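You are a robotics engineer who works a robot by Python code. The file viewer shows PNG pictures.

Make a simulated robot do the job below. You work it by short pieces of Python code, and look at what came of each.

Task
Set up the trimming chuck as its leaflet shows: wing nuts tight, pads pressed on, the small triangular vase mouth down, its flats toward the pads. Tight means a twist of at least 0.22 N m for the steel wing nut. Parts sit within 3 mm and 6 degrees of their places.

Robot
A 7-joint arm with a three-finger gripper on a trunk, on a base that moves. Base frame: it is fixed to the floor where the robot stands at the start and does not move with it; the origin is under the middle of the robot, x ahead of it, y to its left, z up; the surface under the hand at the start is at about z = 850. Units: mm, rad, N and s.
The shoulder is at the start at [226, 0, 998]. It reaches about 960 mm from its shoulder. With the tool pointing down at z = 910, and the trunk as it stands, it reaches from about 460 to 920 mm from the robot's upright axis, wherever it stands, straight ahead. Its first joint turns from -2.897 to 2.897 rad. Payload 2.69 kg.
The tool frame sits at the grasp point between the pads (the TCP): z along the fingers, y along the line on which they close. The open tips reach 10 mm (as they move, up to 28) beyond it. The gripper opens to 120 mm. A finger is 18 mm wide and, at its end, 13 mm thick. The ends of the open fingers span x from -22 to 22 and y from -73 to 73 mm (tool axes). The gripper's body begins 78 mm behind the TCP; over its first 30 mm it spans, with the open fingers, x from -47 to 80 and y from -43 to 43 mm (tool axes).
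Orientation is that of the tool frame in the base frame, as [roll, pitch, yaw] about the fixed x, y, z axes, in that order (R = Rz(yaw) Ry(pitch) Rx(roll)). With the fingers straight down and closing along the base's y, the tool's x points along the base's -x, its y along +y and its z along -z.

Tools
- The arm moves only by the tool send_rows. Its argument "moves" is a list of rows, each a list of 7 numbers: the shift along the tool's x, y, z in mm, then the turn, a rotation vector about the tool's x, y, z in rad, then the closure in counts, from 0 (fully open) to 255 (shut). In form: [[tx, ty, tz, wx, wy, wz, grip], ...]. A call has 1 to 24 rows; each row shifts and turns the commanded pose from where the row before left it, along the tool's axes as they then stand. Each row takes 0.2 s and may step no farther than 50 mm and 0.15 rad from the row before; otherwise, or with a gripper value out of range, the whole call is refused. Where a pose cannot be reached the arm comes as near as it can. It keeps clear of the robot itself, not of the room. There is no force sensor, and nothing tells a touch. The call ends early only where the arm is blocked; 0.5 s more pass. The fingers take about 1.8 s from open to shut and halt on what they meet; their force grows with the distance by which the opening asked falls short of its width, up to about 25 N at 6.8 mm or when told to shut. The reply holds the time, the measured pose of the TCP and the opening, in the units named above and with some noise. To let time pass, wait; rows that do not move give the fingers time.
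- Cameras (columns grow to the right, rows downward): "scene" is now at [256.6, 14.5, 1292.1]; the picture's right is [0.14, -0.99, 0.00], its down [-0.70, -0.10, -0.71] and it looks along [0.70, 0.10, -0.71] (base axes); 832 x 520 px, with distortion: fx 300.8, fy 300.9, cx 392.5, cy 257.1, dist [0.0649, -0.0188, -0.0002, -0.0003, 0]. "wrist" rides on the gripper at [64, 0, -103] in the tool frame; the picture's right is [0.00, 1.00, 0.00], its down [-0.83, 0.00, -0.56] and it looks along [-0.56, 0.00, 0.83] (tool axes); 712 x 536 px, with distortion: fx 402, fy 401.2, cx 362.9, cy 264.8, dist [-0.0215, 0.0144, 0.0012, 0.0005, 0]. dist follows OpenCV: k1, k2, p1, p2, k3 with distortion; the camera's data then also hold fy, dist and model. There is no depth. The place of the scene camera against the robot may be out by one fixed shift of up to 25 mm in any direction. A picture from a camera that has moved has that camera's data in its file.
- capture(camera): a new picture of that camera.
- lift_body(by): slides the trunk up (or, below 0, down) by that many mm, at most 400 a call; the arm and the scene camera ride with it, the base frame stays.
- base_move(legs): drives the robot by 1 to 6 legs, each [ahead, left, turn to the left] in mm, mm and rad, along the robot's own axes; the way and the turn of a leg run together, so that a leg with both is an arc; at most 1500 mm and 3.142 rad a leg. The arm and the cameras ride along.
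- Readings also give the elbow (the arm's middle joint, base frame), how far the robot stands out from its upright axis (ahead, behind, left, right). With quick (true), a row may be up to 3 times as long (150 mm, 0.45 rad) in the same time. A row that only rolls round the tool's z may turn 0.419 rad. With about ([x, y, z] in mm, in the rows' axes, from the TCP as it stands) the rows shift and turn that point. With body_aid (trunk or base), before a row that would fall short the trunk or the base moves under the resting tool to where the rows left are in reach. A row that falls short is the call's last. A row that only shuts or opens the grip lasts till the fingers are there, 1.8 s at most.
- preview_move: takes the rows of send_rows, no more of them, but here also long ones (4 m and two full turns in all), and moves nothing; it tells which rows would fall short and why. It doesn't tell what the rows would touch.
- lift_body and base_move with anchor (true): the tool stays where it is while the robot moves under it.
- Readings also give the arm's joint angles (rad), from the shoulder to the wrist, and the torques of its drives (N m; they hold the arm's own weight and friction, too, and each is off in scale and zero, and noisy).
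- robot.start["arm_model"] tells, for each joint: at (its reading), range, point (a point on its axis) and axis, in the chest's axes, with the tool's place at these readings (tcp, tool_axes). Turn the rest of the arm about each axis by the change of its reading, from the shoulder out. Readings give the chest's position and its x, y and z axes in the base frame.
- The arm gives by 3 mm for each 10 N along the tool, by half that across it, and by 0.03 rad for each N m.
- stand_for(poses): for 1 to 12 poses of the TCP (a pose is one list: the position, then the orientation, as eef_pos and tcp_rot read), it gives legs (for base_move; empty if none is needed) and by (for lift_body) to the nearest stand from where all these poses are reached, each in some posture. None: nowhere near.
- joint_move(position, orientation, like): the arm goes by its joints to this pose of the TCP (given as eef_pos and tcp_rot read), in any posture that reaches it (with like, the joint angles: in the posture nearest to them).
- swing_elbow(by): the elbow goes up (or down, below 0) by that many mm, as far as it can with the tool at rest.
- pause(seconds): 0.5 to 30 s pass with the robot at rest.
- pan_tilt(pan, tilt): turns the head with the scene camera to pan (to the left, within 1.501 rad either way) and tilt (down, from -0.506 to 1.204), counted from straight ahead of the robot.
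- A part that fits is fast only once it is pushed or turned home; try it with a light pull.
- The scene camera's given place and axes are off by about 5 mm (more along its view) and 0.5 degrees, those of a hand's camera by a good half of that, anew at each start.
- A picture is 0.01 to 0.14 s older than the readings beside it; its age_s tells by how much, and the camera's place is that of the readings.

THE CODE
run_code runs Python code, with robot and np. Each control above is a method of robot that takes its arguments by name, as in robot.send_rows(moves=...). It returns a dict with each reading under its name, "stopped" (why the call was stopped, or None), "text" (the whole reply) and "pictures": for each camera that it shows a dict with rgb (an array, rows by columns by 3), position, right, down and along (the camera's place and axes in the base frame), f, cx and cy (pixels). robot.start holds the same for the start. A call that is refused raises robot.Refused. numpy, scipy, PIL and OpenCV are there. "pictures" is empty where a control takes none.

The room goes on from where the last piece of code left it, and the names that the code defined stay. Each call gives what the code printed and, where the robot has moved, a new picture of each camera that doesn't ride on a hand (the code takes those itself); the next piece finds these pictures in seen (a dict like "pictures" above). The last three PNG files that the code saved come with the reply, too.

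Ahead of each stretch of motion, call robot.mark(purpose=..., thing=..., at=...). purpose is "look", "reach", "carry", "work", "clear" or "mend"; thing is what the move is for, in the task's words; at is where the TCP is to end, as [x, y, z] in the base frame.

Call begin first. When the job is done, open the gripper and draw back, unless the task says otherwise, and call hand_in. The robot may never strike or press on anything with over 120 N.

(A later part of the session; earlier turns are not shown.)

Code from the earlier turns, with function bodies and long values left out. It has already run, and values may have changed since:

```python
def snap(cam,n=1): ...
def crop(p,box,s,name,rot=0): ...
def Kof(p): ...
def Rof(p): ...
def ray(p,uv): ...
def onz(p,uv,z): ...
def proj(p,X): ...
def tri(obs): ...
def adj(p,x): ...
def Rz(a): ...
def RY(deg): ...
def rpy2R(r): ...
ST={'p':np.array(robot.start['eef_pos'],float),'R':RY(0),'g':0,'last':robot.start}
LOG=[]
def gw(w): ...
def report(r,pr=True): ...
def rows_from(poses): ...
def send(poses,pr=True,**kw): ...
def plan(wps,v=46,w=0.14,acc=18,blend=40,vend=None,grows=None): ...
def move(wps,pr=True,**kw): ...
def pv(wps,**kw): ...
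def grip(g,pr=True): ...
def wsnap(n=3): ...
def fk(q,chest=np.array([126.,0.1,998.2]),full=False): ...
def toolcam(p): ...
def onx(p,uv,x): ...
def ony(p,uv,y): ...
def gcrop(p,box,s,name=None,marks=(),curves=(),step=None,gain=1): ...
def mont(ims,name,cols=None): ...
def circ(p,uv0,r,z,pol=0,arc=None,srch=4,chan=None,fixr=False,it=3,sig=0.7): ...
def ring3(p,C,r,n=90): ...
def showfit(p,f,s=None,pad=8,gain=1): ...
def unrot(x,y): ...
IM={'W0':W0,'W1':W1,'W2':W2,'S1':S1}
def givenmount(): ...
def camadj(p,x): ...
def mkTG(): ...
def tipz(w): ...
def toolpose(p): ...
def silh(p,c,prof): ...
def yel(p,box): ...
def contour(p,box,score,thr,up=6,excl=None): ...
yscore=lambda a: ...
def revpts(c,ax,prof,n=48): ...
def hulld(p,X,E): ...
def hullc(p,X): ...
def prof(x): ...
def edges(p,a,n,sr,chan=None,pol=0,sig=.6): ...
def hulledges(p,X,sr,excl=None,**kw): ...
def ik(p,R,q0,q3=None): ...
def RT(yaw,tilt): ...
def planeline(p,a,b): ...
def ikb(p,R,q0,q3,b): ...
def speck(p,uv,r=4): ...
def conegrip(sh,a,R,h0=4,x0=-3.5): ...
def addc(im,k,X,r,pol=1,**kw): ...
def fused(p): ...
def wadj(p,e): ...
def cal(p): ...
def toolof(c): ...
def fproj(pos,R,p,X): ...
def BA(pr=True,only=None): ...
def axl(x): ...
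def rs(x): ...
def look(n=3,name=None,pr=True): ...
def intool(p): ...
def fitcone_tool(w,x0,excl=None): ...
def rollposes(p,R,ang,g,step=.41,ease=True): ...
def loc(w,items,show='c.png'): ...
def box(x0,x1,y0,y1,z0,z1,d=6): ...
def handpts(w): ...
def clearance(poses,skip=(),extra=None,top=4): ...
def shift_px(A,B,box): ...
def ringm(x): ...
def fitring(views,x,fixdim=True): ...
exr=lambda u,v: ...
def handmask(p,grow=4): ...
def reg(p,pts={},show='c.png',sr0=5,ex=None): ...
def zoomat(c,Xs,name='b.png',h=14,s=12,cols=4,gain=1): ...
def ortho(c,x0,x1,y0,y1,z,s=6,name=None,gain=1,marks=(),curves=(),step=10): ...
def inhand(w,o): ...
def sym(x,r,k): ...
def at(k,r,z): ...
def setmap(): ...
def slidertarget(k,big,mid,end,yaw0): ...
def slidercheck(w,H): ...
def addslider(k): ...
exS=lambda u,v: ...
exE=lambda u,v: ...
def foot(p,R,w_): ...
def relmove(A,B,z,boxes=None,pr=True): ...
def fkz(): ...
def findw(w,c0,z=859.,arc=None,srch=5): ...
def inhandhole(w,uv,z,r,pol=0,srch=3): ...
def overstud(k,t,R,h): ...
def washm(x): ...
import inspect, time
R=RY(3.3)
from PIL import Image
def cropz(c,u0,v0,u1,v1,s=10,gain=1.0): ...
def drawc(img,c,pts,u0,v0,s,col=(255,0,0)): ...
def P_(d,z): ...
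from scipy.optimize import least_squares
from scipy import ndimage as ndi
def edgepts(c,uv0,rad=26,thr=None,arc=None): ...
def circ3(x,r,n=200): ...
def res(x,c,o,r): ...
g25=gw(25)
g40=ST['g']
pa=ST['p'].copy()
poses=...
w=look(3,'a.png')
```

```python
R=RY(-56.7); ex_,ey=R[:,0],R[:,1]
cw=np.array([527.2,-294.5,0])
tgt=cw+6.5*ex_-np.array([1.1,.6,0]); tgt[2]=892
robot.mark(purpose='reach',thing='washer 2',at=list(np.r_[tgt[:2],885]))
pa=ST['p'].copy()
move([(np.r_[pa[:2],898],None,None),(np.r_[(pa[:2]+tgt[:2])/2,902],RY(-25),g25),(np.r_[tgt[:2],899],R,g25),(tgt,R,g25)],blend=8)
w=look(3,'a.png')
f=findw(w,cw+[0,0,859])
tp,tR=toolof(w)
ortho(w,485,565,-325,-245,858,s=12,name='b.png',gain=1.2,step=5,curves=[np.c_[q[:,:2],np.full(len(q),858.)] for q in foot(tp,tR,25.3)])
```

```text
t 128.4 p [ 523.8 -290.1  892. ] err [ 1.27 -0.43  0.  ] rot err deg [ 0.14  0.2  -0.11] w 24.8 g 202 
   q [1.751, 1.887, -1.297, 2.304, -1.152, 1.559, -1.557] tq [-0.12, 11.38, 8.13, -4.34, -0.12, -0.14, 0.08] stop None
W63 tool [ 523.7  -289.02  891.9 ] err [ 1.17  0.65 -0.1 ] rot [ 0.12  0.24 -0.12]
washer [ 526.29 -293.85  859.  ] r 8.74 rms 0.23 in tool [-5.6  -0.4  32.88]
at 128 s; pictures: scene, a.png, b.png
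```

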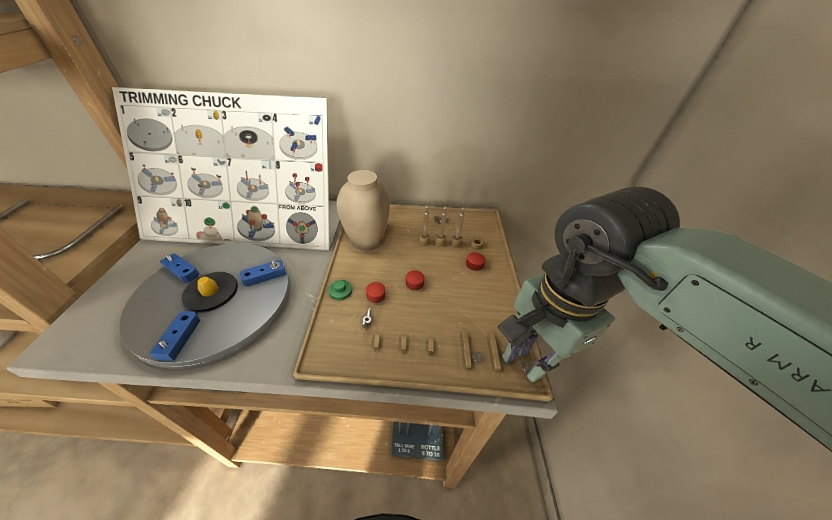

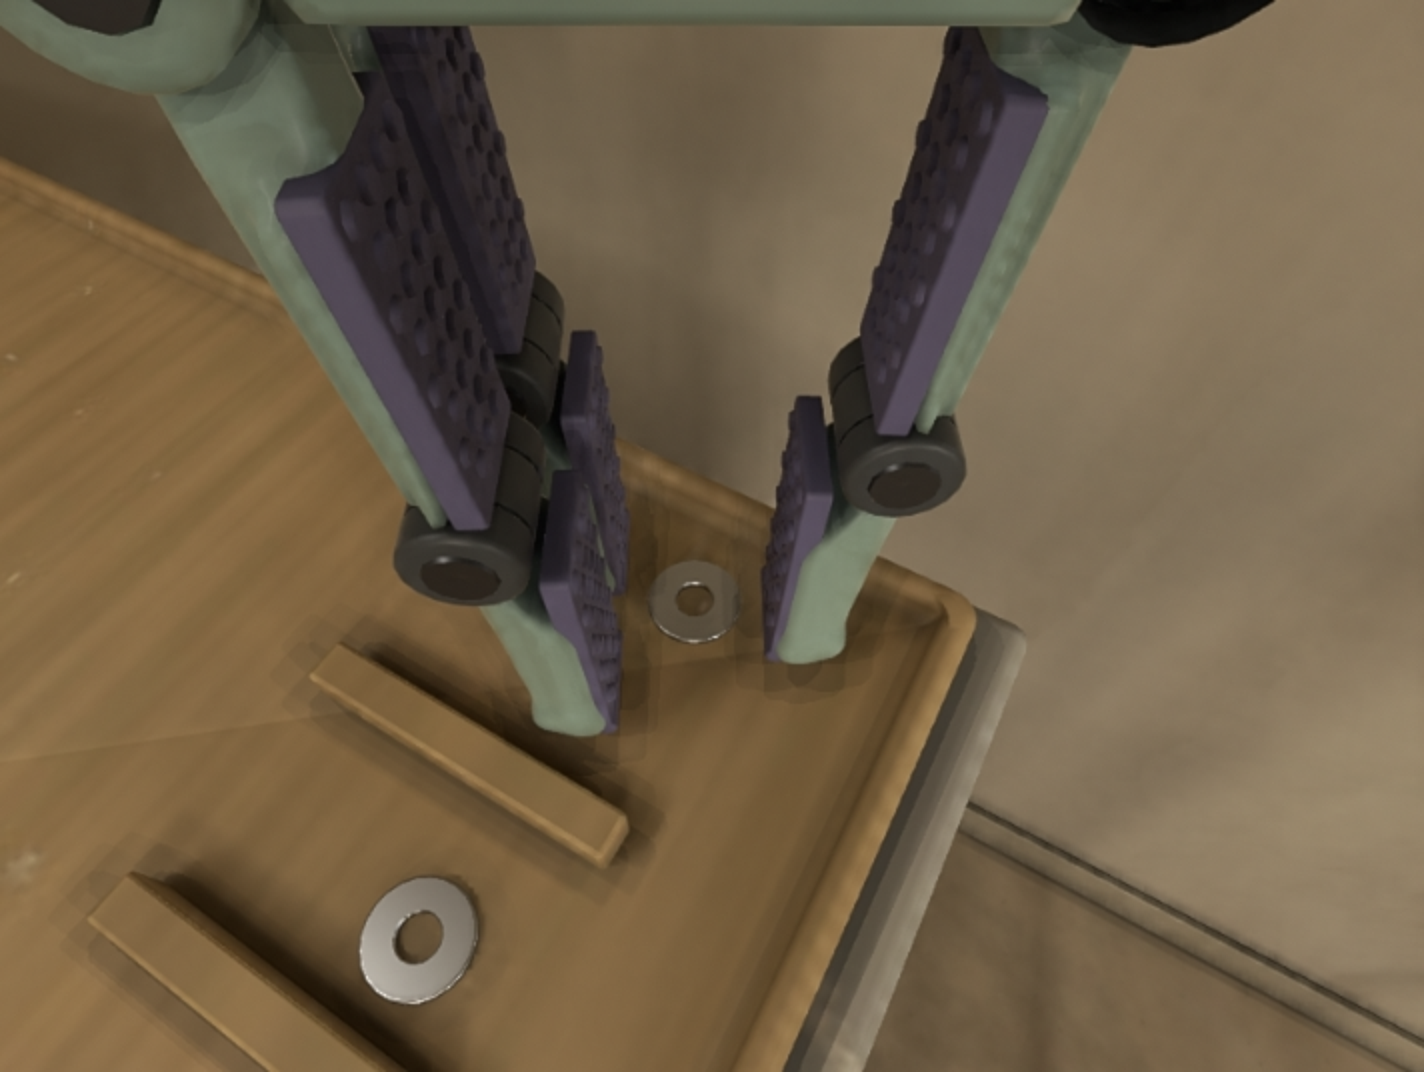

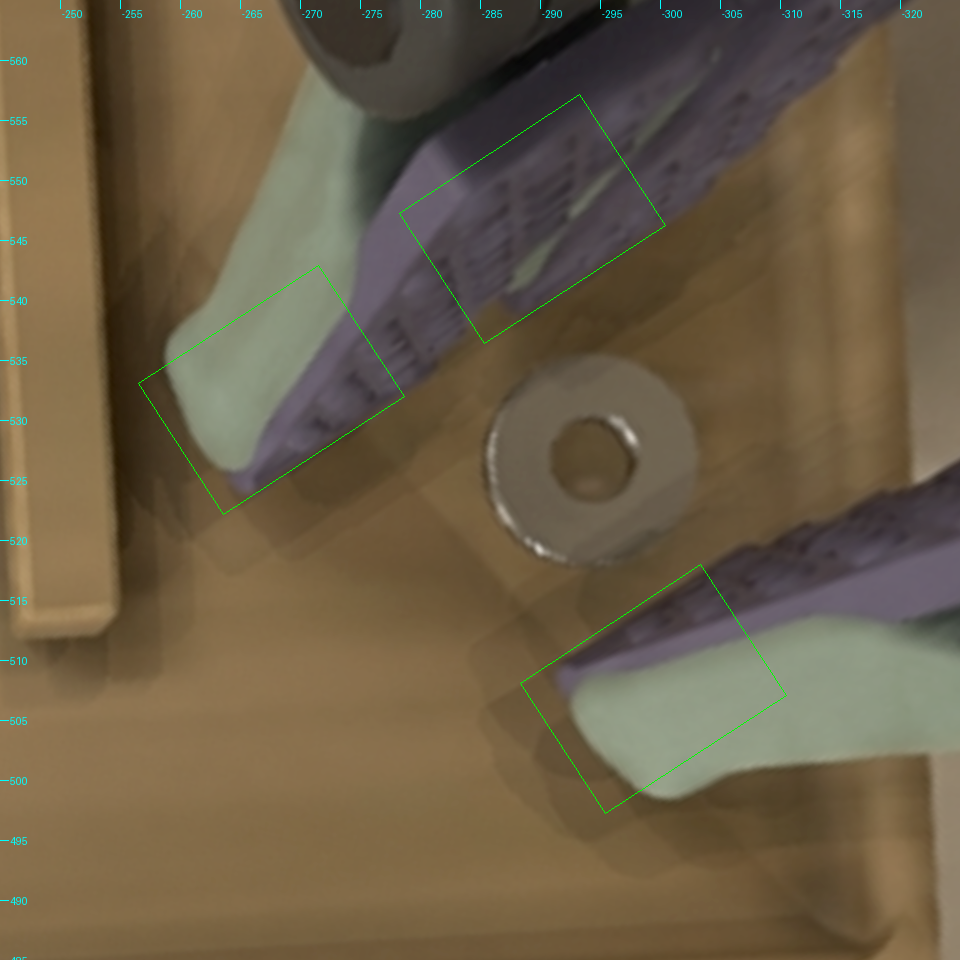

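```python
robot.mark(purpose='reach',thing='washer 2',at=[522.6,-289,885])
p1=ST['p']+0.8*ex_-0.3*ey
send([(np.r_[p1[:2],888.5],R,g25),(np.r_[p1[:2],885.5],R,g25),(np.r_[p1[:2],884.2],R,g25)])
w=look(3,None); f=findw(w,cw+[0,0,859])
t=(np.array(f['c'])-toolof(w)[0])@toolof(w)[1]
if abs(t[0]+6.5)<1.3 and abs(t[1])<2:
    grip(gw(15.5)); w=look(3,'a.png'); f=findw(w,cw+[0,0,859])
```

```text
t 129.1 p [ 523.7 -290.4  886.6] err [ 1.86 -1.24  2.4 ] rot err deg [ 0.14  0.2  -0.11] w 24.8 g 202 
   q [1.752, 1.88, -1.311, 2.314, -1.168, 1.55, -1.555] tq [0.24, 10.29, 6.99, -3.62, -0.21, -0.07, 0.15] stop None
W64 tool [ 522.71 -290.38  886.32] err [ 0.87 -1.22  2.12] rot [ 0.06  0.21 -0.06]
washer [ 526.63 -295.33  859.  ] r 8.79 rms 0.19 in tool [-6.37  0.63 27.3 ]
t 129.7 p [ 523.8 -290.1  886.9] err [ 1.96 -0.94  2.7 ] rot err deg [0.11 0.04 0.  ] w 15.7 g 222 
   q [1.754, 1.878, -1.309, 2.316, -1.169, 1.548, -1.553] tq [0.19, 11.37, 6.88, -4.06, 0.09, 0.31, 0.0] stop None
W65 tool [ 523.46 -289.47  886.65] err [ 1.62 -0.3   2.45] rot [ 0.05 -0.    0.  ]
washer [ 527.19 -294.9   859.  ] r 8.9 rms 0.25 in tool [-6.61  0.12 27.64]
at 130 s; pictures: scene, a.png
```

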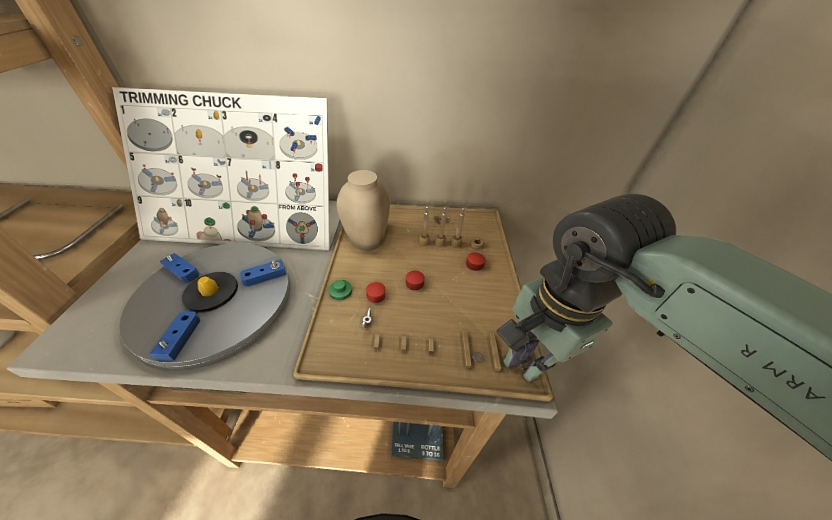

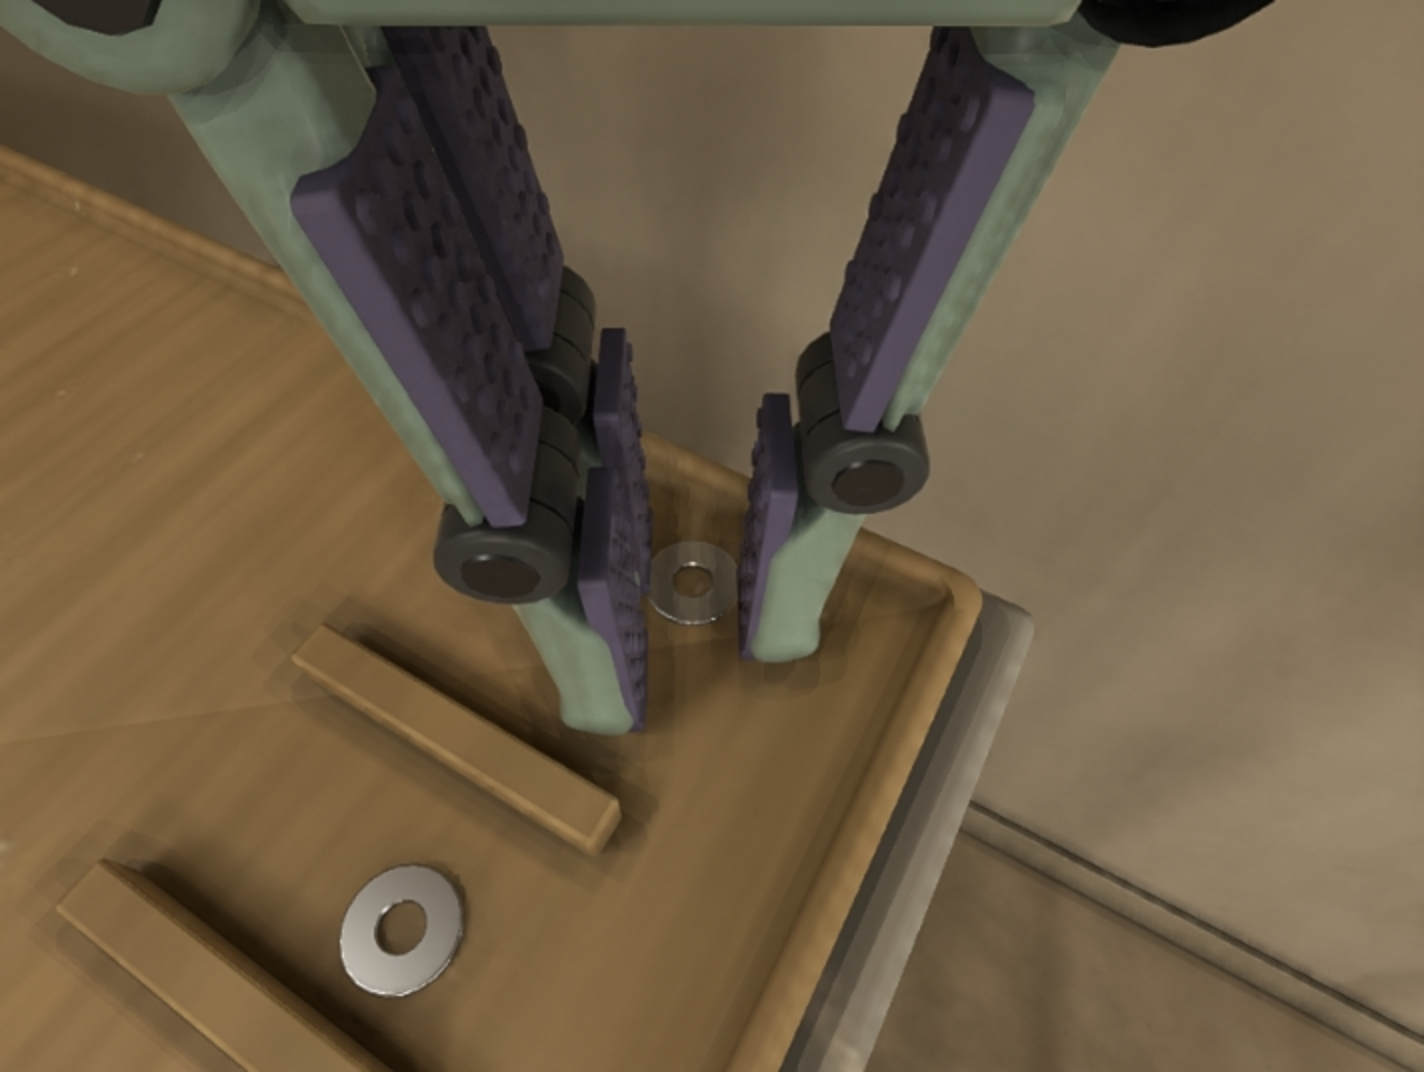

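```python
for k in range(40,66):
    p=IM['W%d'%k]; print(k,np.round(p['cp'],1),np.round(p['tp']-p['cp'],1),p['w'])
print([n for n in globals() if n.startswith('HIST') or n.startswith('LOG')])
def zt(ks,name='b.png',box=(325,205,405,290),s=7,gain=1.8):
    ims=[cropz(IM[k],*box,s,gain)[::-1,::-1] for k in ks]; Image.fromarray(np.hstack(ims)).save(name)
zt(['W50','W64','W65'])
```

```text
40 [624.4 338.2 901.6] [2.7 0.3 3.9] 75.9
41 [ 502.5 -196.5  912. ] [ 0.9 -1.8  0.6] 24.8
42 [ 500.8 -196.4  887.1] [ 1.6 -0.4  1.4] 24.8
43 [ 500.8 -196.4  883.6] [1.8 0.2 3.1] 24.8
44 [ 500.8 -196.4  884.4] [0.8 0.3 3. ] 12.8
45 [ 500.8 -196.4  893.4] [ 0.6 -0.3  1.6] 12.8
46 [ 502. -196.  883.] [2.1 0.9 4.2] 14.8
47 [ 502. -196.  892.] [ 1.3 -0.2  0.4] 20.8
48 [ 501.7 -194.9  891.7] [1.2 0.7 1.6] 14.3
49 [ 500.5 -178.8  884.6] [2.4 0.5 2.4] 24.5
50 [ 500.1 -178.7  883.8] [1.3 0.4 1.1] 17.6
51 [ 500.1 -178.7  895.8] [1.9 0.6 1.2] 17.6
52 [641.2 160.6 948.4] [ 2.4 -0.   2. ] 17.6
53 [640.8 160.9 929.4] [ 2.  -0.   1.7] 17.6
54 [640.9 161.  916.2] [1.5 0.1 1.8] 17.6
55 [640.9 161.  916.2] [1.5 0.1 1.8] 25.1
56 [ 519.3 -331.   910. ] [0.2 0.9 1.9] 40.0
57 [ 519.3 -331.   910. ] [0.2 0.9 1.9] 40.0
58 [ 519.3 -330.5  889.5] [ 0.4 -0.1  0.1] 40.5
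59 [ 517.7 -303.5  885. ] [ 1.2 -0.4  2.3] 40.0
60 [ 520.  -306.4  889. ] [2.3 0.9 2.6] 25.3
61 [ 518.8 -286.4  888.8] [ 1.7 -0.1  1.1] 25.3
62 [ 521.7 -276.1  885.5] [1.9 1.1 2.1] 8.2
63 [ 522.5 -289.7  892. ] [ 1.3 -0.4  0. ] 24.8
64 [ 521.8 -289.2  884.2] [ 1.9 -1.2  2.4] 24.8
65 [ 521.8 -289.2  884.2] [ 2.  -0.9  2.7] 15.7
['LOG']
at 130 s; pictures: b.png
```

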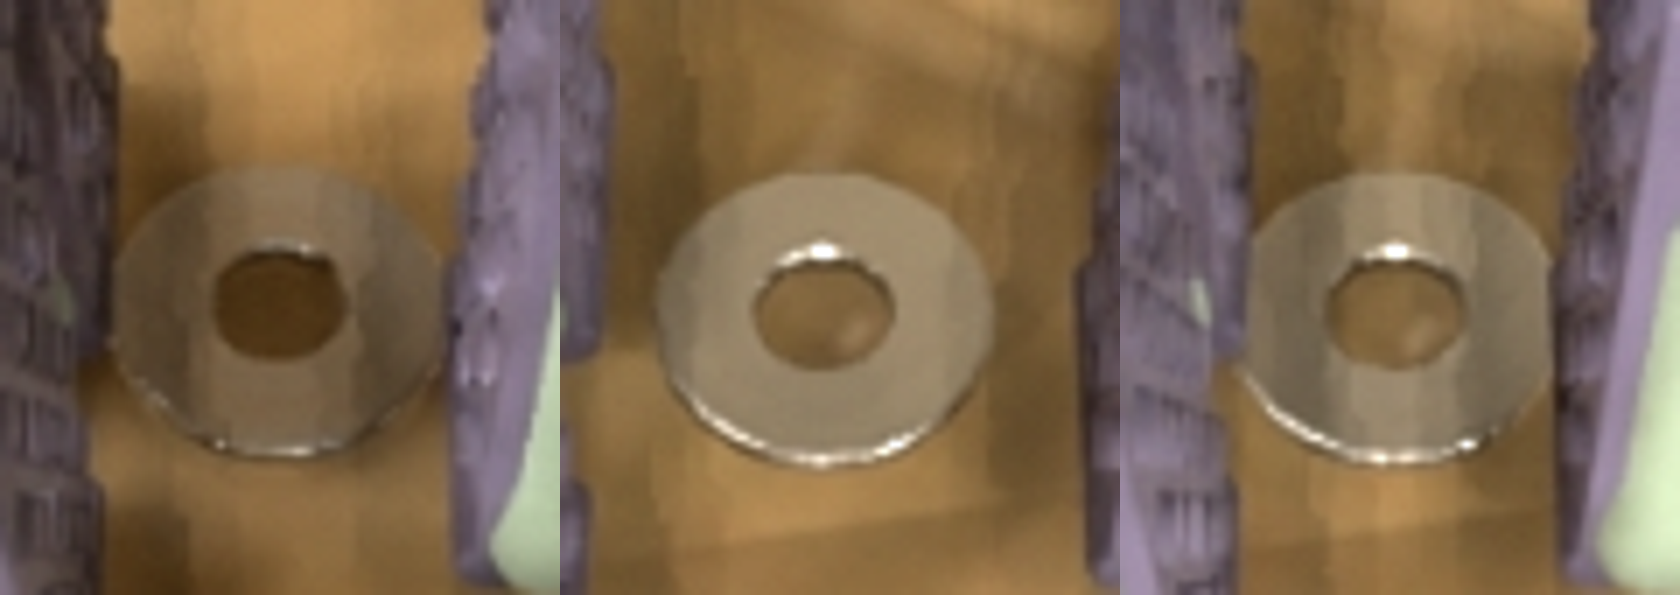

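```python
def wdepth(k,x0):
    p=IM[k]; c=cal(p); tp,tR=toolof(c)
    X=tp+tR@np.array([x0,0,27.5])
    f=circ(c,X,8.9,X[2],srch=5); t=(np.array(f['c'])-tp)@tR
    cam=(c['position']-tp)@tR
    t2=cam+(t-cam)*8.9/f['r']
    print(k,'tool z %.2f cmd %.1f'%(tp[2],p['cp'][2]),'w',p['w'],'r %.2f rms %.2f'%(f['r'],f['rms']),np.round(t,1),np.round(t2,1),'tilt',np.round(np.degrees(tR[:2,2]),2))
for k,x0 in [('W42',0),('W43',0),('W44',0),('W46',0),('W49',-6.5),('W50',-6.9),('W51',-6.9),('W52',-6.9),('W64',-6.4),('W65',-6.6)]:
    try: wdepth(k,x0)
    except Exception as e: print(k,e)
print(type(LOG),len(LOG)); print(LOG[-1] if not isinstance(LOG[-1],dict) else {k:v for k,v in LOG[-1].items() if k not in('text','pictures')})
```

```text
W42 tool z 888.34 cmd 887.1 w 24.8 r 8.59 rms 0.25 [ 0.6 -0.2 27.5] [-1.9 -0.2 32. ] tilt [0.04 0.09]
W43 tool z 886.43 cmd 883.6 w 24.8 r 8.75 rms 0.21 [-0.2 -0.3 27.5] [-1.4 -0.3 29.6] tilt [-0.02  0.01]
W44 tool z 887.26 cmd 884.4 w 12.8 r 8.84 rms 0.35 [-0.2  0.7 27.5] [-0.7  0.7 28.4] tilt [0.01 0.  ]
W46 tool z 887.20 cmd 883.0 w 14.8 r 8.89 rms 0.35 [ 0.9  0.9 27.5] [ 0.9  0.9 27.6] tilt [0.15 0.02]
W49 tool z 886.62 cmd 884.6 w 24.5 r 8.55 rms 0.27 [-5.8 -0.6 27.5] [-8.9 -0.6 32.6] tilt [ 0.26 -0.02]
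W50 tool z 885.94 cmd 883.8 w 17.6 r 8.94 rms 0.25 [-7.  -0.1 27.5] [-6.6 -0.1 27. ] tilt [-0.24 -0.06]
W51 tool z 897.41 cmd 895.8 w 17.6 r 9.06 rms 0.18 [-6.8 -0.3 27.5] [-5.4 -0.3 25.2] tilt [-0.35 -0.11]
W52 tool z 949.89 cmd 948.4 w 17.6 r 8.53 rms 0.33 [-6.9 -0.1 27.5] [-10.2  -0.   33. ] tilt [-0.15 -0.01]
W64 tool z 886.32 cmd 884.2 w 24.8 r 8.80 rms 0.18 [-6.5  0.6 27.5] [-7.3  0.6 28.9] tilt [-0.21  0.07]
W65 tool z 886.65 cmd 884.2 w 15.7 r 8.89 rms 0.24 [-6.5  0.1 27.5] [-6.6  0.1 27.6] tilt [0.   0.05]
<class 'list'> 74
{'t': 129.7, 'p': array([ 523.8, -290.1,  886.9]), 'R': array([[-0.55,  0.84, -0.  ],
       [ 0.84,  0.55,  0.  ],
       [ 0.  ,  0.  , -1.  ]]), 'cp': array([ 521.84, -289.16,  884.2 ]), 'cR': array([[-0.55,  0.84,  0.  ],
       [ 0.84,  0.55,  0.  ],
       [ 0.  ,  0.  , -1.  ]]), 'g': 222, 'w': 15.7, 'q': array([ 1.75,  1.88, -1.31,  2.32, -1.17,  1.55, -1.55]), 'tq': array([ 0.19, 11.37,  6.88, -4.06,  0.09,  0.31,  0.  ])}
at 130 s; pictures: none, as the robot has not moved
```

```python
robot.mark(purpose='carry',thing='washer 2',at=[521.8,-289.2,892])
send([(np.r_[p1[:2],887],R,ST['g']),(np.r_[p1[:2],891],R,ST['g'])])
w=look(3,'a.png'); zt(['W64','W65',w['id'] if 'id' in w else 'W66'])
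```

```text
t 130.5 p [ 523.4 -289.5  892.5] err [ 1.56 -0.34  1.5 ] rot err deg [ 0.05  0.14 -0.11] w 15.7 g 222 
   q [1.754, 1.883, -1.295, 2.309, -1.155, 1.557, -1.557] tq [-0.05, 11.46, 8.6, -4.5, 0.05, 0.0, -0.02] stop None
W66 tool [ 523.44 -289.26  892.47] err [ 1.6  -0.1   1.47] rot [ 0.04  0.15 -0.09]
at 130 s; pictures: scene, a.png, b.png
```

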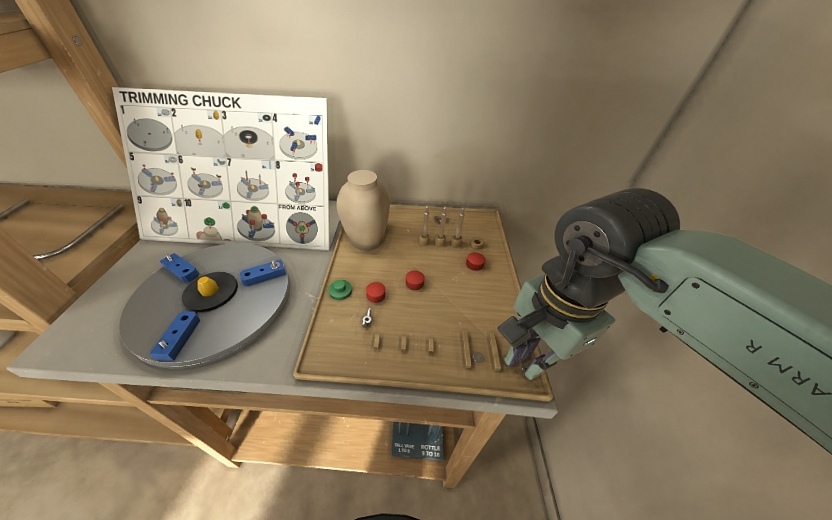

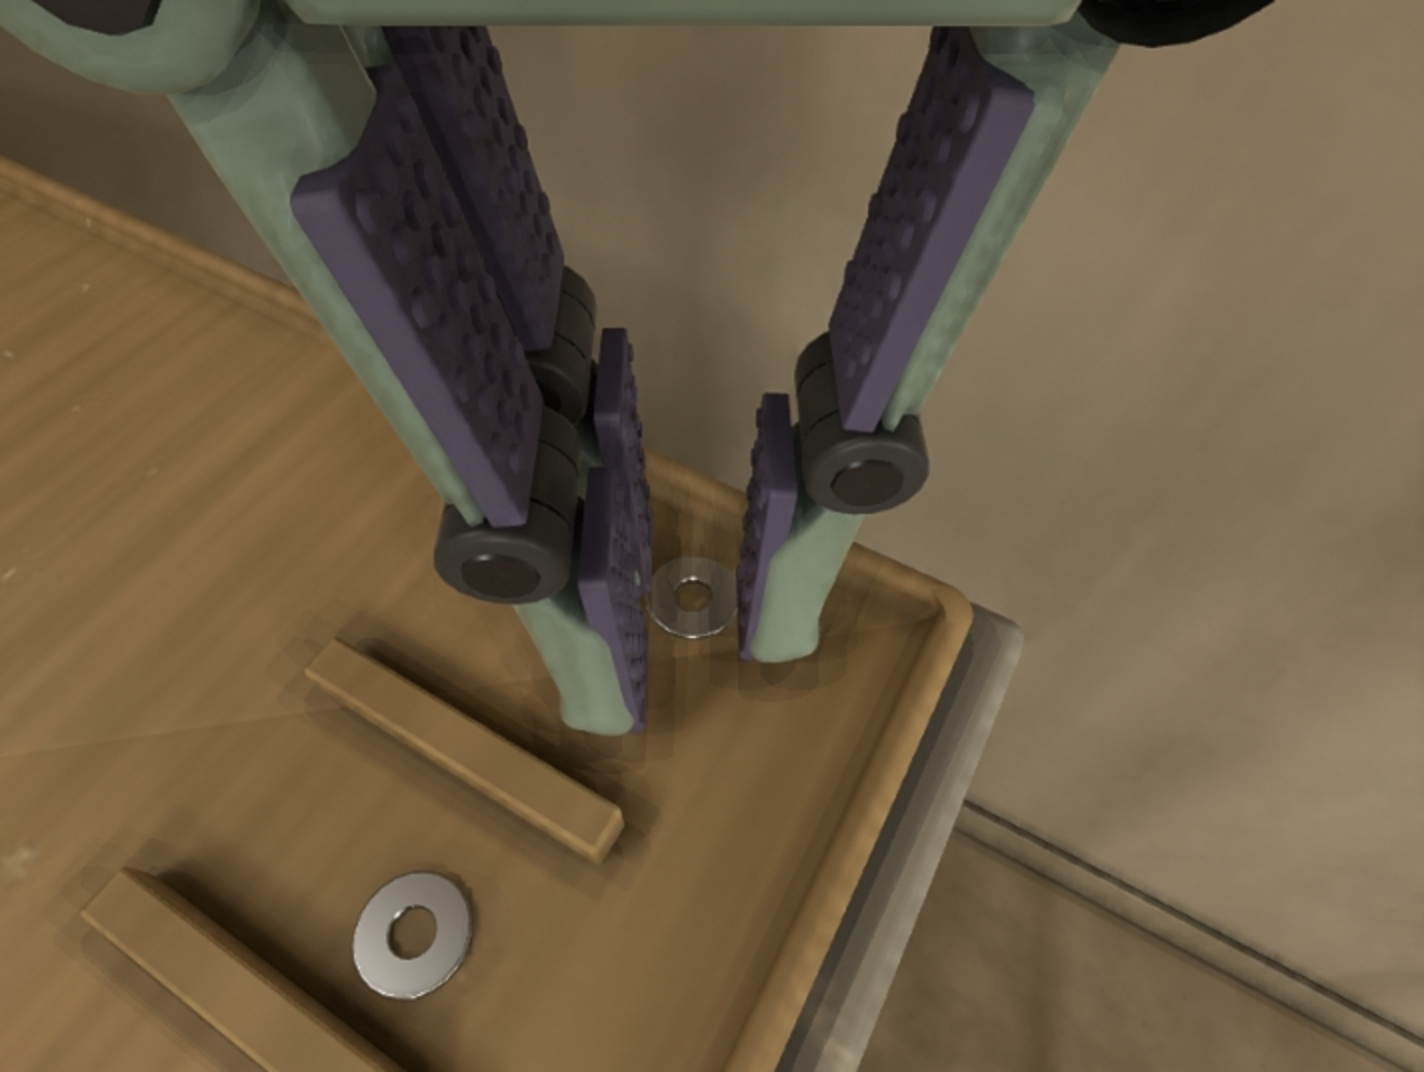

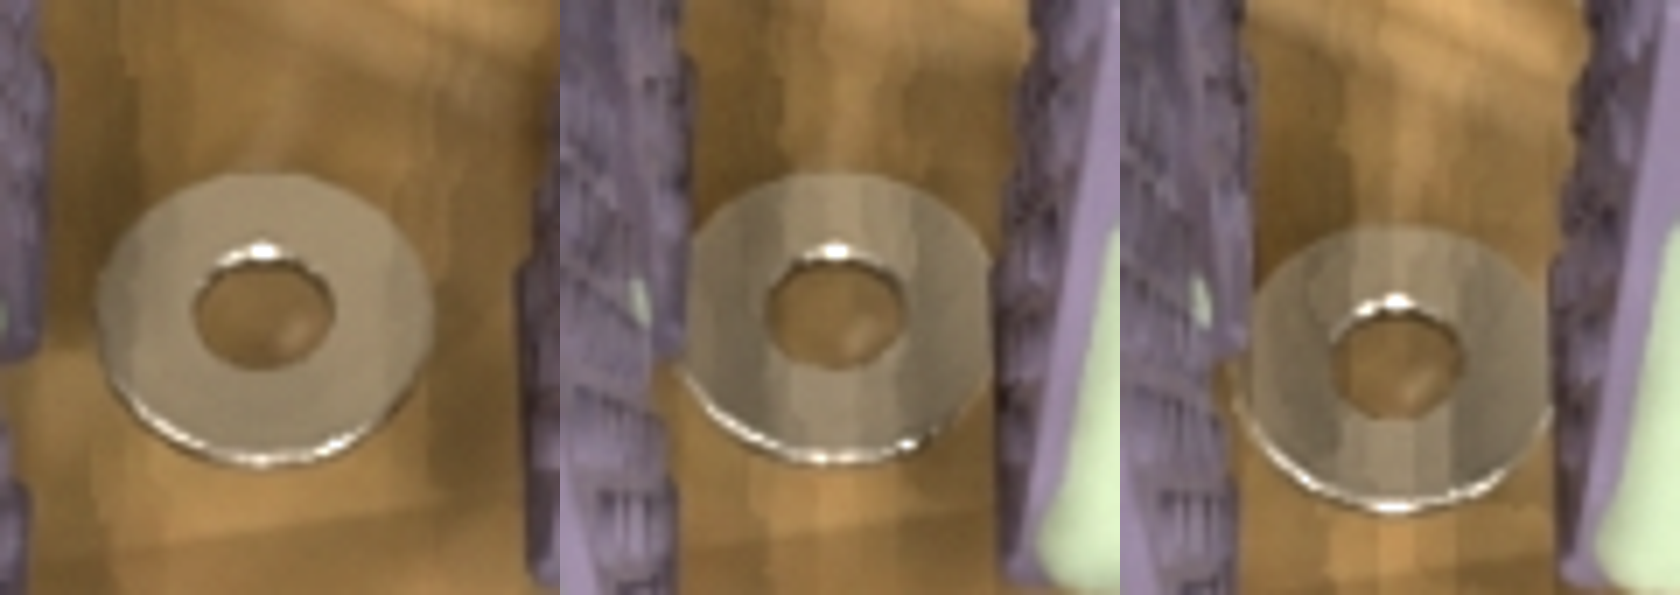

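```python
for i,l in enumerate(LOG):
    if i>=46: print(i,l['t'],np.round(l['cp'],1),np.round(l['p']-l['cp'],1),'g',l['g'],'w',l['w'],np.round(l['tq'],2))
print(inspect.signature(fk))
```

```text
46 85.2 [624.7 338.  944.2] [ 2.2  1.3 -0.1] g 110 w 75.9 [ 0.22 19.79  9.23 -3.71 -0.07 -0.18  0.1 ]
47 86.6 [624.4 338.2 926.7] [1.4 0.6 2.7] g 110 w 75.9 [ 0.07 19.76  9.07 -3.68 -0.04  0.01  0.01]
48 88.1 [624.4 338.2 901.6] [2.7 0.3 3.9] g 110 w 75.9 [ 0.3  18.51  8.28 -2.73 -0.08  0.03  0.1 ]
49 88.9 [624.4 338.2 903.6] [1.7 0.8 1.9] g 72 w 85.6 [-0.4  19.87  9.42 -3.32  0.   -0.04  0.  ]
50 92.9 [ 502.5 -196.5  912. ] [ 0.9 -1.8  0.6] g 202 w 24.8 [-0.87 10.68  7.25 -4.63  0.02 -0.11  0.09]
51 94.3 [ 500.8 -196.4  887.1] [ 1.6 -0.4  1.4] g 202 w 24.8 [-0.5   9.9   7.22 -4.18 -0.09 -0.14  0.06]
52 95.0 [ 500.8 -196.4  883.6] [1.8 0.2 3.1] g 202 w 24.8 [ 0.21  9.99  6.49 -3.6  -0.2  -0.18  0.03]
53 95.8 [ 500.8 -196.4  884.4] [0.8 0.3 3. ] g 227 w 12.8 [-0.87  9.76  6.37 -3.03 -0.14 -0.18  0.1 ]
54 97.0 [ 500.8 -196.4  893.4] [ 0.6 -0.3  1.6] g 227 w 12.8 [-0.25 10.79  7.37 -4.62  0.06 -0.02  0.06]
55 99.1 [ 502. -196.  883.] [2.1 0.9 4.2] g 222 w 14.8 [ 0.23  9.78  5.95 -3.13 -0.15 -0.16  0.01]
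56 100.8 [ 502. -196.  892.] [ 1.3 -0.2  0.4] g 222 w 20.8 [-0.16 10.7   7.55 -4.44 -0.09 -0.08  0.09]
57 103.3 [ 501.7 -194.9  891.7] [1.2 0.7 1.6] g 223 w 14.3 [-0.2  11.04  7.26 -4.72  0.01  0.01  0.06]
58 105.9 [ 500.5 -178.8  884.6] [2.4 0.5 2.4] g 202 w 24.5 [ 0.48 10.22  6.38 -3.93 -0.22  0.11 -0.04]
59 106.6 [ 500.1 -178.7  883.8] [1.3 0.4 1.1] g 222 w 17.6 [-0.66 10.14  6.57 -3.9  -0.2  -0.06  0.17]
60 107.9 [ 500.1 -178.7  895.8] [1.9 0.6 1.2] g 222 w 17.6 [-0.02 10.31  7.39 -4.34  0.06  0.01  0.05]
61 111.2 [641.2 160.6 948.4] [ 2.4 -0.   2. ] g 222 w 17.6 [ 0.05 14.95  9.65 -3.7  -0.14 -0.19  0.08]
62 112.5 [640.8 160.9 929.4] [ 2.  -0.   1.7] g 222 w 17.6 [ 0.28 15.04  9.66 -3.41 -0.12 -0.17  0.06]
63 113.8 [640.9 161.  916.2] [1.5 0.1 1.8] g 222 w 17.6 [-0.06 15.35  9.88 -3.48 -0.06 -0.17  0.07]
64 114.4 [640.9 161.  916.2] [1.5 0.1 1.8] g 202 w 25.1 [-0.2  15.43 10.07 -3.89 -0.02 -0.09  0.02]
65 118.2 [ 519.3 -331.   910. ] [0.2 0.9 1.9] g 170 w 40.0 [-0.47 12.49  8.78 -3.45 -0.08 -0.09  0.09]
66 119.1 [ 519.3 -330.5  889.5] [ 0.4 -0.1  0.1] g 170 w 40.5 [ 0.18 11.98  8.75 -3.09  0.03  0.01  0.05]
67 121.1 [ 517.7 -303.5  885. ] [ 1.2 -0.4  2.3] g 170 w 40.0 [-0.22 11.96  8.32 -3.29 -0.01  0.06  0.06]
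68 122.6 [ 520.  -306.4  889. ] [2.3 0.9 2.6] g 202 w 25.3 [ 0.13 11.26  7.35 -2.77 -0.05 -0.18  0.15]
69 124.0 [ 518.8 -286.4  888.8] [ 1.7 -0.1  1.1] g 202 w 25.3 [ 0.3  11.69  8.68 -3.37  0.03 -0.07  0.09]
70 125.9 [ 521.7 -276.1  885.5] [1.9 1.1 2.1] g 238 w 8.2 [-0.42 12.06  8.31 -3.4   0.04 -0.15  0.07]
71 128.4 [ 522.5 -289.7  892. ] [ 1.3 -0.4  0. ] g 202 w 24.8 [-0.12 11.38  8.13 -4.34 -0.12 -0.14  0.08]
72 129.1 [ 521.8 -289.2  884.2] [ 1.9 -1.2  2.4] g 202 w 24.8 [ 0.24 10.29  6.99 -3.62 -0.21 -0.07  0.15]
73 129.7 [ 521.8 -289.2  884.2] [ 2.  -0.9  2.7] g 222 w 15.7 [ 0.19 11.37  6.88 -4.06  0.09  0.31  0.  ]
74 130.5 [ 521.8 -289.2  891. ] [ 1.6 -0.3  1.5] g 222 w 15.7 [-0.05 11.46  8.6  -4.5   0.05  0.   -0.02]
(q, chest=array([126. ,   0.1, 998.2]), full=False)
at 130 s; pictures: none, as the robot has not moved
```

```python
robot.mark(purpose='mend',thing='washer 2',at=[521.8,-289.2,885])
send([(np.r_[p1[:2],890.5],R,g25),(np.r_[p1[:2],888.5],R,g25),(np.r_[p1[:2],885],R,g25),(np.r_[p1[:2],881.6],R,g25)])
w=look(4,None); f=findw(w,cw+[0,0,859]); k0=w['id']
send([(ST['p']+[0,0,-.05],R,gw(20.7)),(ST['p']+[0,0,-.1],R,220)])
w=look(4,None); f=findw(w,cw+[0,0,859]); zt(['W64',k0,w['id']])
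```

```text
t 131.7 p [ 521.7 -288.3  884.8] err [-0.14  0.86  3.2 ] rot err deg [ 0.01 -0.02 -0.11] w 24.4 g 202 
   q [1.754, 1.876, -1.311, 2.316, -1.171, 1.548, -1.553] tq [-0.26, 9.77, 5.48, -2.53, -0.05, -0.22, 0.09] stop None
W67 tool [ 522.16 -288.91  885.  ] err [0.32 0.25 3.4 ] rot [ 0.03  0.01 -0.02]
washer [ 525.34 -293.66  859.  ] r 8.69 rms 0.21 in tool [-5.72  0.05 26.  ]
t 132.5 p [ 521.3 -288.3  885. ] err [-0.54  0.86  3.5 ] rot err deg [-0.1   0.04 -0.17] w 15.5 g 220 
   q [1.756, 1.876, -1.307, 2.318, -1.173, 1.548, -1.552] tq [-0.09, 10.15, 5.74, -2.77, -0.12, -0.3, 0.08] stop None
W68 tool [ 521.38 -289.3   885.02] err [-0.46 -0.14  3.52] rot [-0.08 -0.07 -0.13]
washer [ 524.53 -294.35  859.  ] r 8.8 rms 0.18 in tool [-5.9  -0.13 26.03]
at 133 s; pictures: scene, b.png
```

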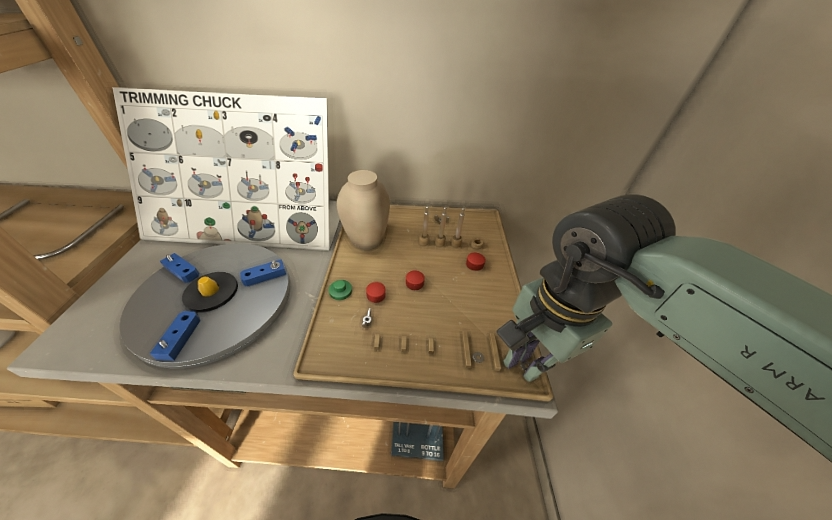

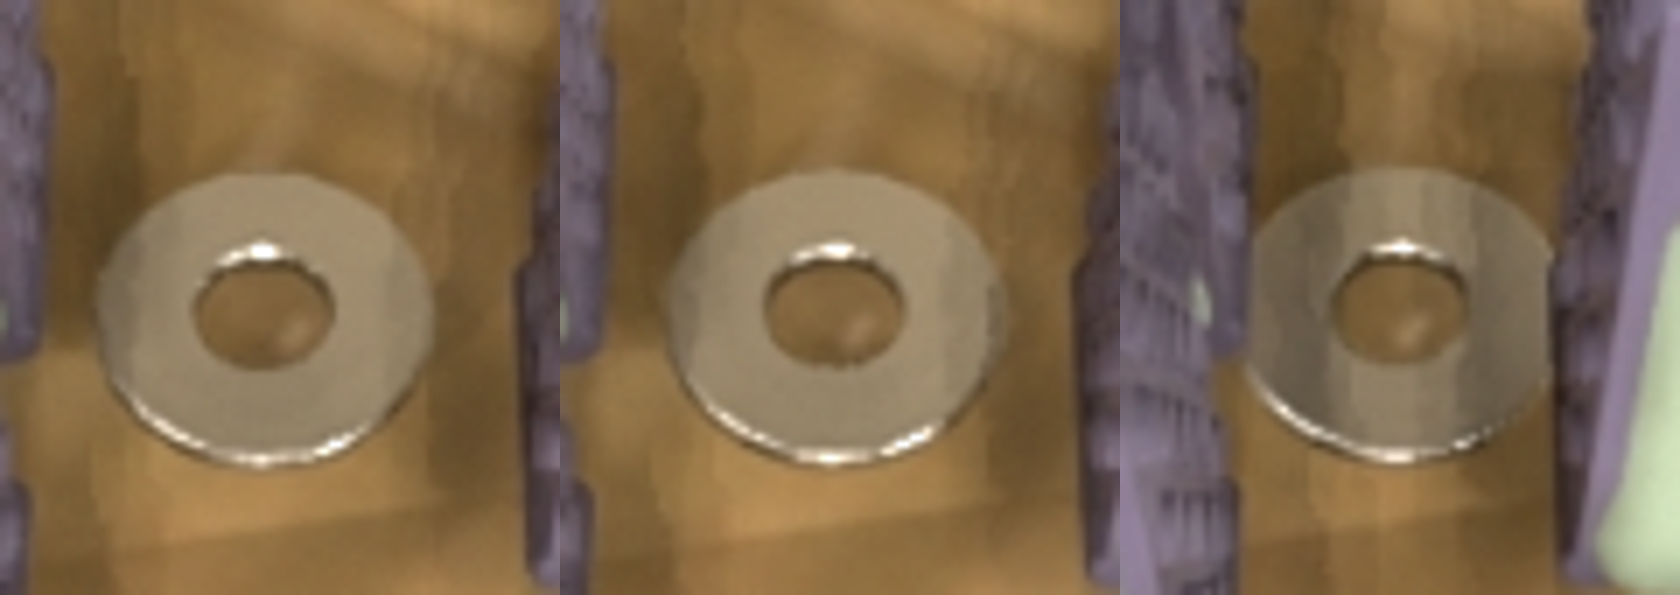

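```python
from scipy.spatial.transform import Rotation as Rot
def relreg(ka,kb,zp=857.5,mask=None,pr=True):
    """6-dof of camera b from photometric match on the plane z=zp, starting from a's calibrated pose"""
    a=cal(IM[ka]); b=cal(IM[kb])
    ga=ndi.gaussian_filter(np.log(a['rgb'].astype(float).mean(2)+5),1.0); gb=ndi.gaussian_filter(np.log(b['rgb'].astype(float).mean(2)+5),1.0)
    ga-=ndi.gaussian_filter(ga,6); gb-=ndi.gaussian_filter(gb,6)
    vv,uu=np.mgrid[6:530:3,6:706:3]; uv=np.c_[uu.ravel(),vv.ravel()].astype(float)
    X=onz(a,uv,zp)
    m=mask(X,uv); X=X[m]; uv=uv[m]
    va=ndi.map_coordinates(ga,[uv[:,1],uv[:,0]],order=1)
    tpa,tRa=toolof(a); tpb,tRb=toolof(b)
    def cam(x):
        Q=Rot.from_rotvec(x[3:]/200).as_matrix(); c=dict(b); c['position']=tpb+Q@(b['position']-tpb)+x[:3]
        for k in ('right','down','along'): c[k]=Q@b[k]
        return c
    def r(x):
        q=proj(cam(x),X); return ndi.map_coordinates(gb,[q[:,1],q[:,0]],order=1,mode='nearest')-va
    f=least_squares(r,np.zeros(6),diff_step=None,x_scale=1,loss='soft_l1',f_scale=0.02,jac=lambda x:np.array([(r(x+e*.1)-r(x-e*.1))/.2 for e in np.eye(6)]).T)
    d=(tpb+f.x[:3]-tpa)
    if pr: print(ka,kb,'shift',np.round(d,2),'in tool',np.round(d@tRa,2),'rms %.4f'%np.sqrt(np.mean(f.fun**2)),len(X))
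    return d
def mk(X,uv):
    fing=(uv[:,0]>215)&(uv[:,0]<530)&(uv[:,1]>160)|((uv[:,1]>330)&(uv[:,0]>150))
    return (X[:,0]>476)&(X[:,0]<660)&(X[:,1]>-318)&(X[:,1]<-150)&~fing
for kb in ['W63','W65','W66','W67','W68']: relreg('W64',kb,860,mk)
def mk2(X,uv):
    fing=(uv[:,0]>215)&(uv[:,0]<530)&(uv[:,1]>160)|((uv[:,1]>330)&(uv[:,0]>100)&(uv[:,0]<600))
    return (X[:,0]>476)&(X[:,0]<660)&(X[:,1]>-318)&(X[:,1]<0)&~fing
for kb in ['W42','W44','W46']: relreg('W43',kb,860,mk2)
for kb in ['W50','W43']: relreg('W49',kb,860,mk2)
```

```text
W64 W63 shift [1.11 0.11 6.29] in tool [-0.5   0.97 -6.29] rms 0.0133 10673
W64 W65 shift [0.05 0.21 0.07] in tool [ 0.15  0.16 -0.07] rms 0.0091 10673
W64 W66 shift [0.06 0.23 5.59] in tool [ 0.18  0.16 -5.59] rms 0.0123 10673
W64 W67 shift [-0.06  0.14 -0.16] in tool [0.15 0.02 0.16] rms 0.0075 10673
W64 W68 shift [-0.44  0.19 -0.12] in tool [ 0.4  -0.26  0.12] rms 0.0089 10673
W43 W42 shift [-0.04  0.03  1.79] in tool [ 0.05  0.01 -1.79] rms 0.0086 8721
W43 W44 shift [-0.3   0.17  0.71] in tool [ 0.34  0.06 -0.71] rms 0.0149 8721
W43 W46 shift [1.19 0.34 0.48] in tool [-1.    0.73 -0.48] rms 0.0164 8721
W49 W50 shift [-0.94 -0.01 -0.31] in tool [ 0.89 -0.33  0.31] rms 0.0127 8954
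W49 W43 shift [  0.07 -17.6   -0.49] in tool [ -6.14 -16.49   0.5 ] rms 0.0371 8954
at 133 s; pictures: none, as the robot has not moved
```

```python
robot.mark(purpose='mend',thing='washer 2',at=[521.8,-289.2,885])
send([(np.r_[p1[:2],882.6],R,208),(np.r_[p1[:2],882.65],R,208)])
w=look(2,None); k0=w['id']
grip(218)
w=look(3,None); zt(['W68',k0,w['id']]); relreg('W64',k0,860,mk); relreg('W64',w['id'],860,mk)
```

```text
t 133.1 p [ 521.3 -288.3  884.6] err [-0.54  0.86  1.95] rot err deg [-0.13 -0.12 -0.17] w 21.7 g 208 
   q [1.758, 1.876, -1.307, 2.321, -1.175, 1.546, -1.552] tq [-0.06, 9.93, 6.0, -3.37, 0.06, -0.1, -0.03] stop None
W69 tool [ 521.11 -289.17  885.31] err [-0.73 -0.    2.66] rot [-0.13 -0.17 -0.13]
t 134.2 p [ 521.3 -288.4  885. ] err [-0.54  0.76  2.35] rot err deg [-0.    0.11 -0.17] w 17.8 g 218 
   q [1.756, 1.876, -1.307, 2.318, -1.171, 1.55, -1.552] tq [-0.06, 10.1, 6.25, -3.17, 0.02, -0.11, 0.04] stop None
W70 tool [ 521.99 -288.53  885.66] err [0.15 0.64 3.01] rot [-0.02  0.04 -0.13]
W64 W69 shift [-0.49  0.24 -0.3 ] in tool [ 0.47 -0.27  0.3 ] rms 0.0087 10673
W64 W70 shift [-0.51  0.13 -0.08] in tool [ 0.39 -0.35  0.08] rms 0.0094 10673
at 134 s; pictures: scene, b.png
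```

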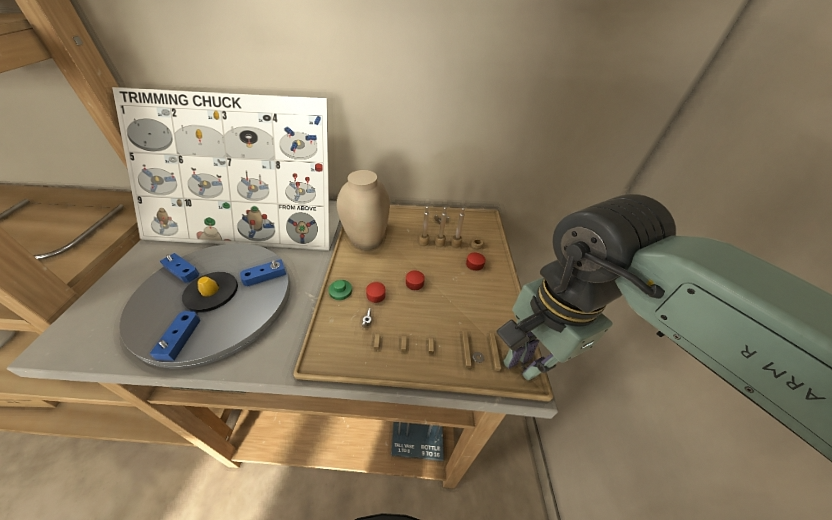

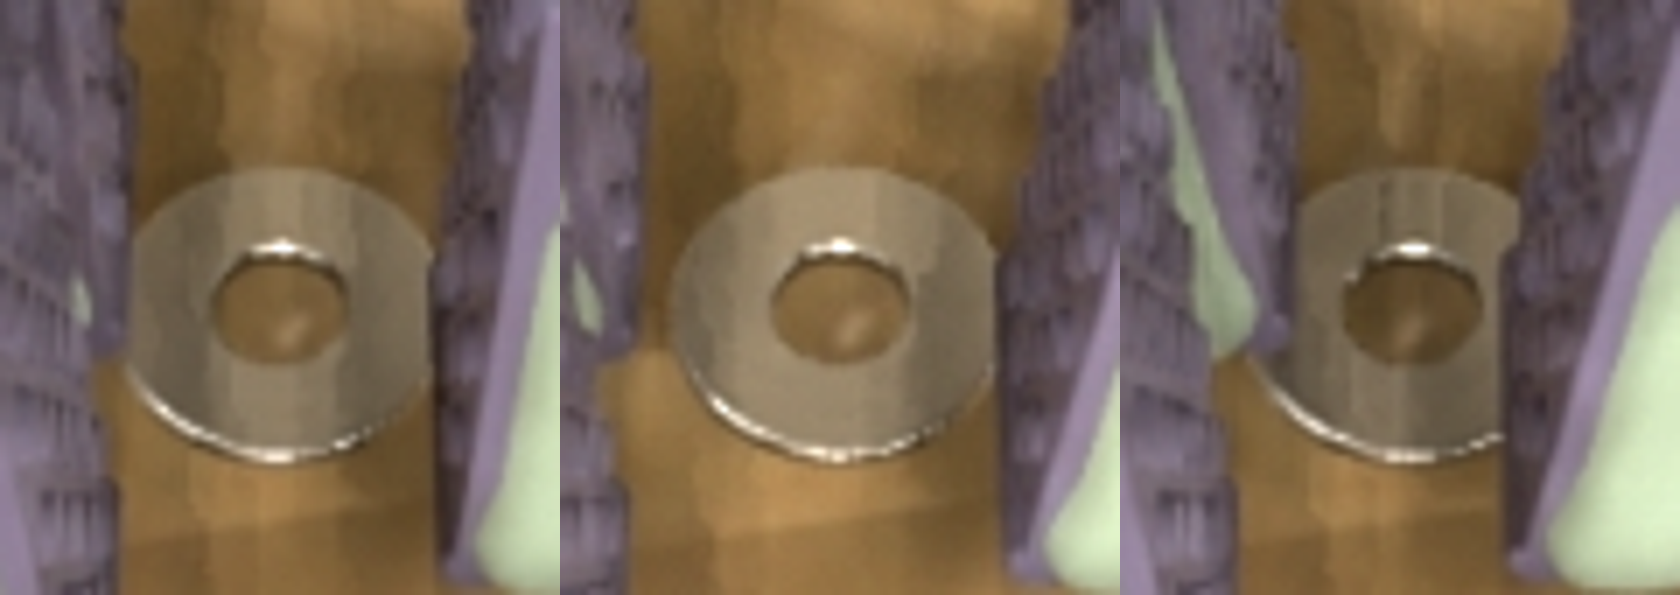

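```python
ims=[cropz(IM[k],250,150,520,390,3,1.5)[::-1,::-1] for k in ['W50','W65','W68','W70']]
Image.fromarray(np.vstack([np.hstack(ims[:2]),np.hstack(ims[2:])])).save('b.png')
```

```text
at 134 s; pictures: b.png
```

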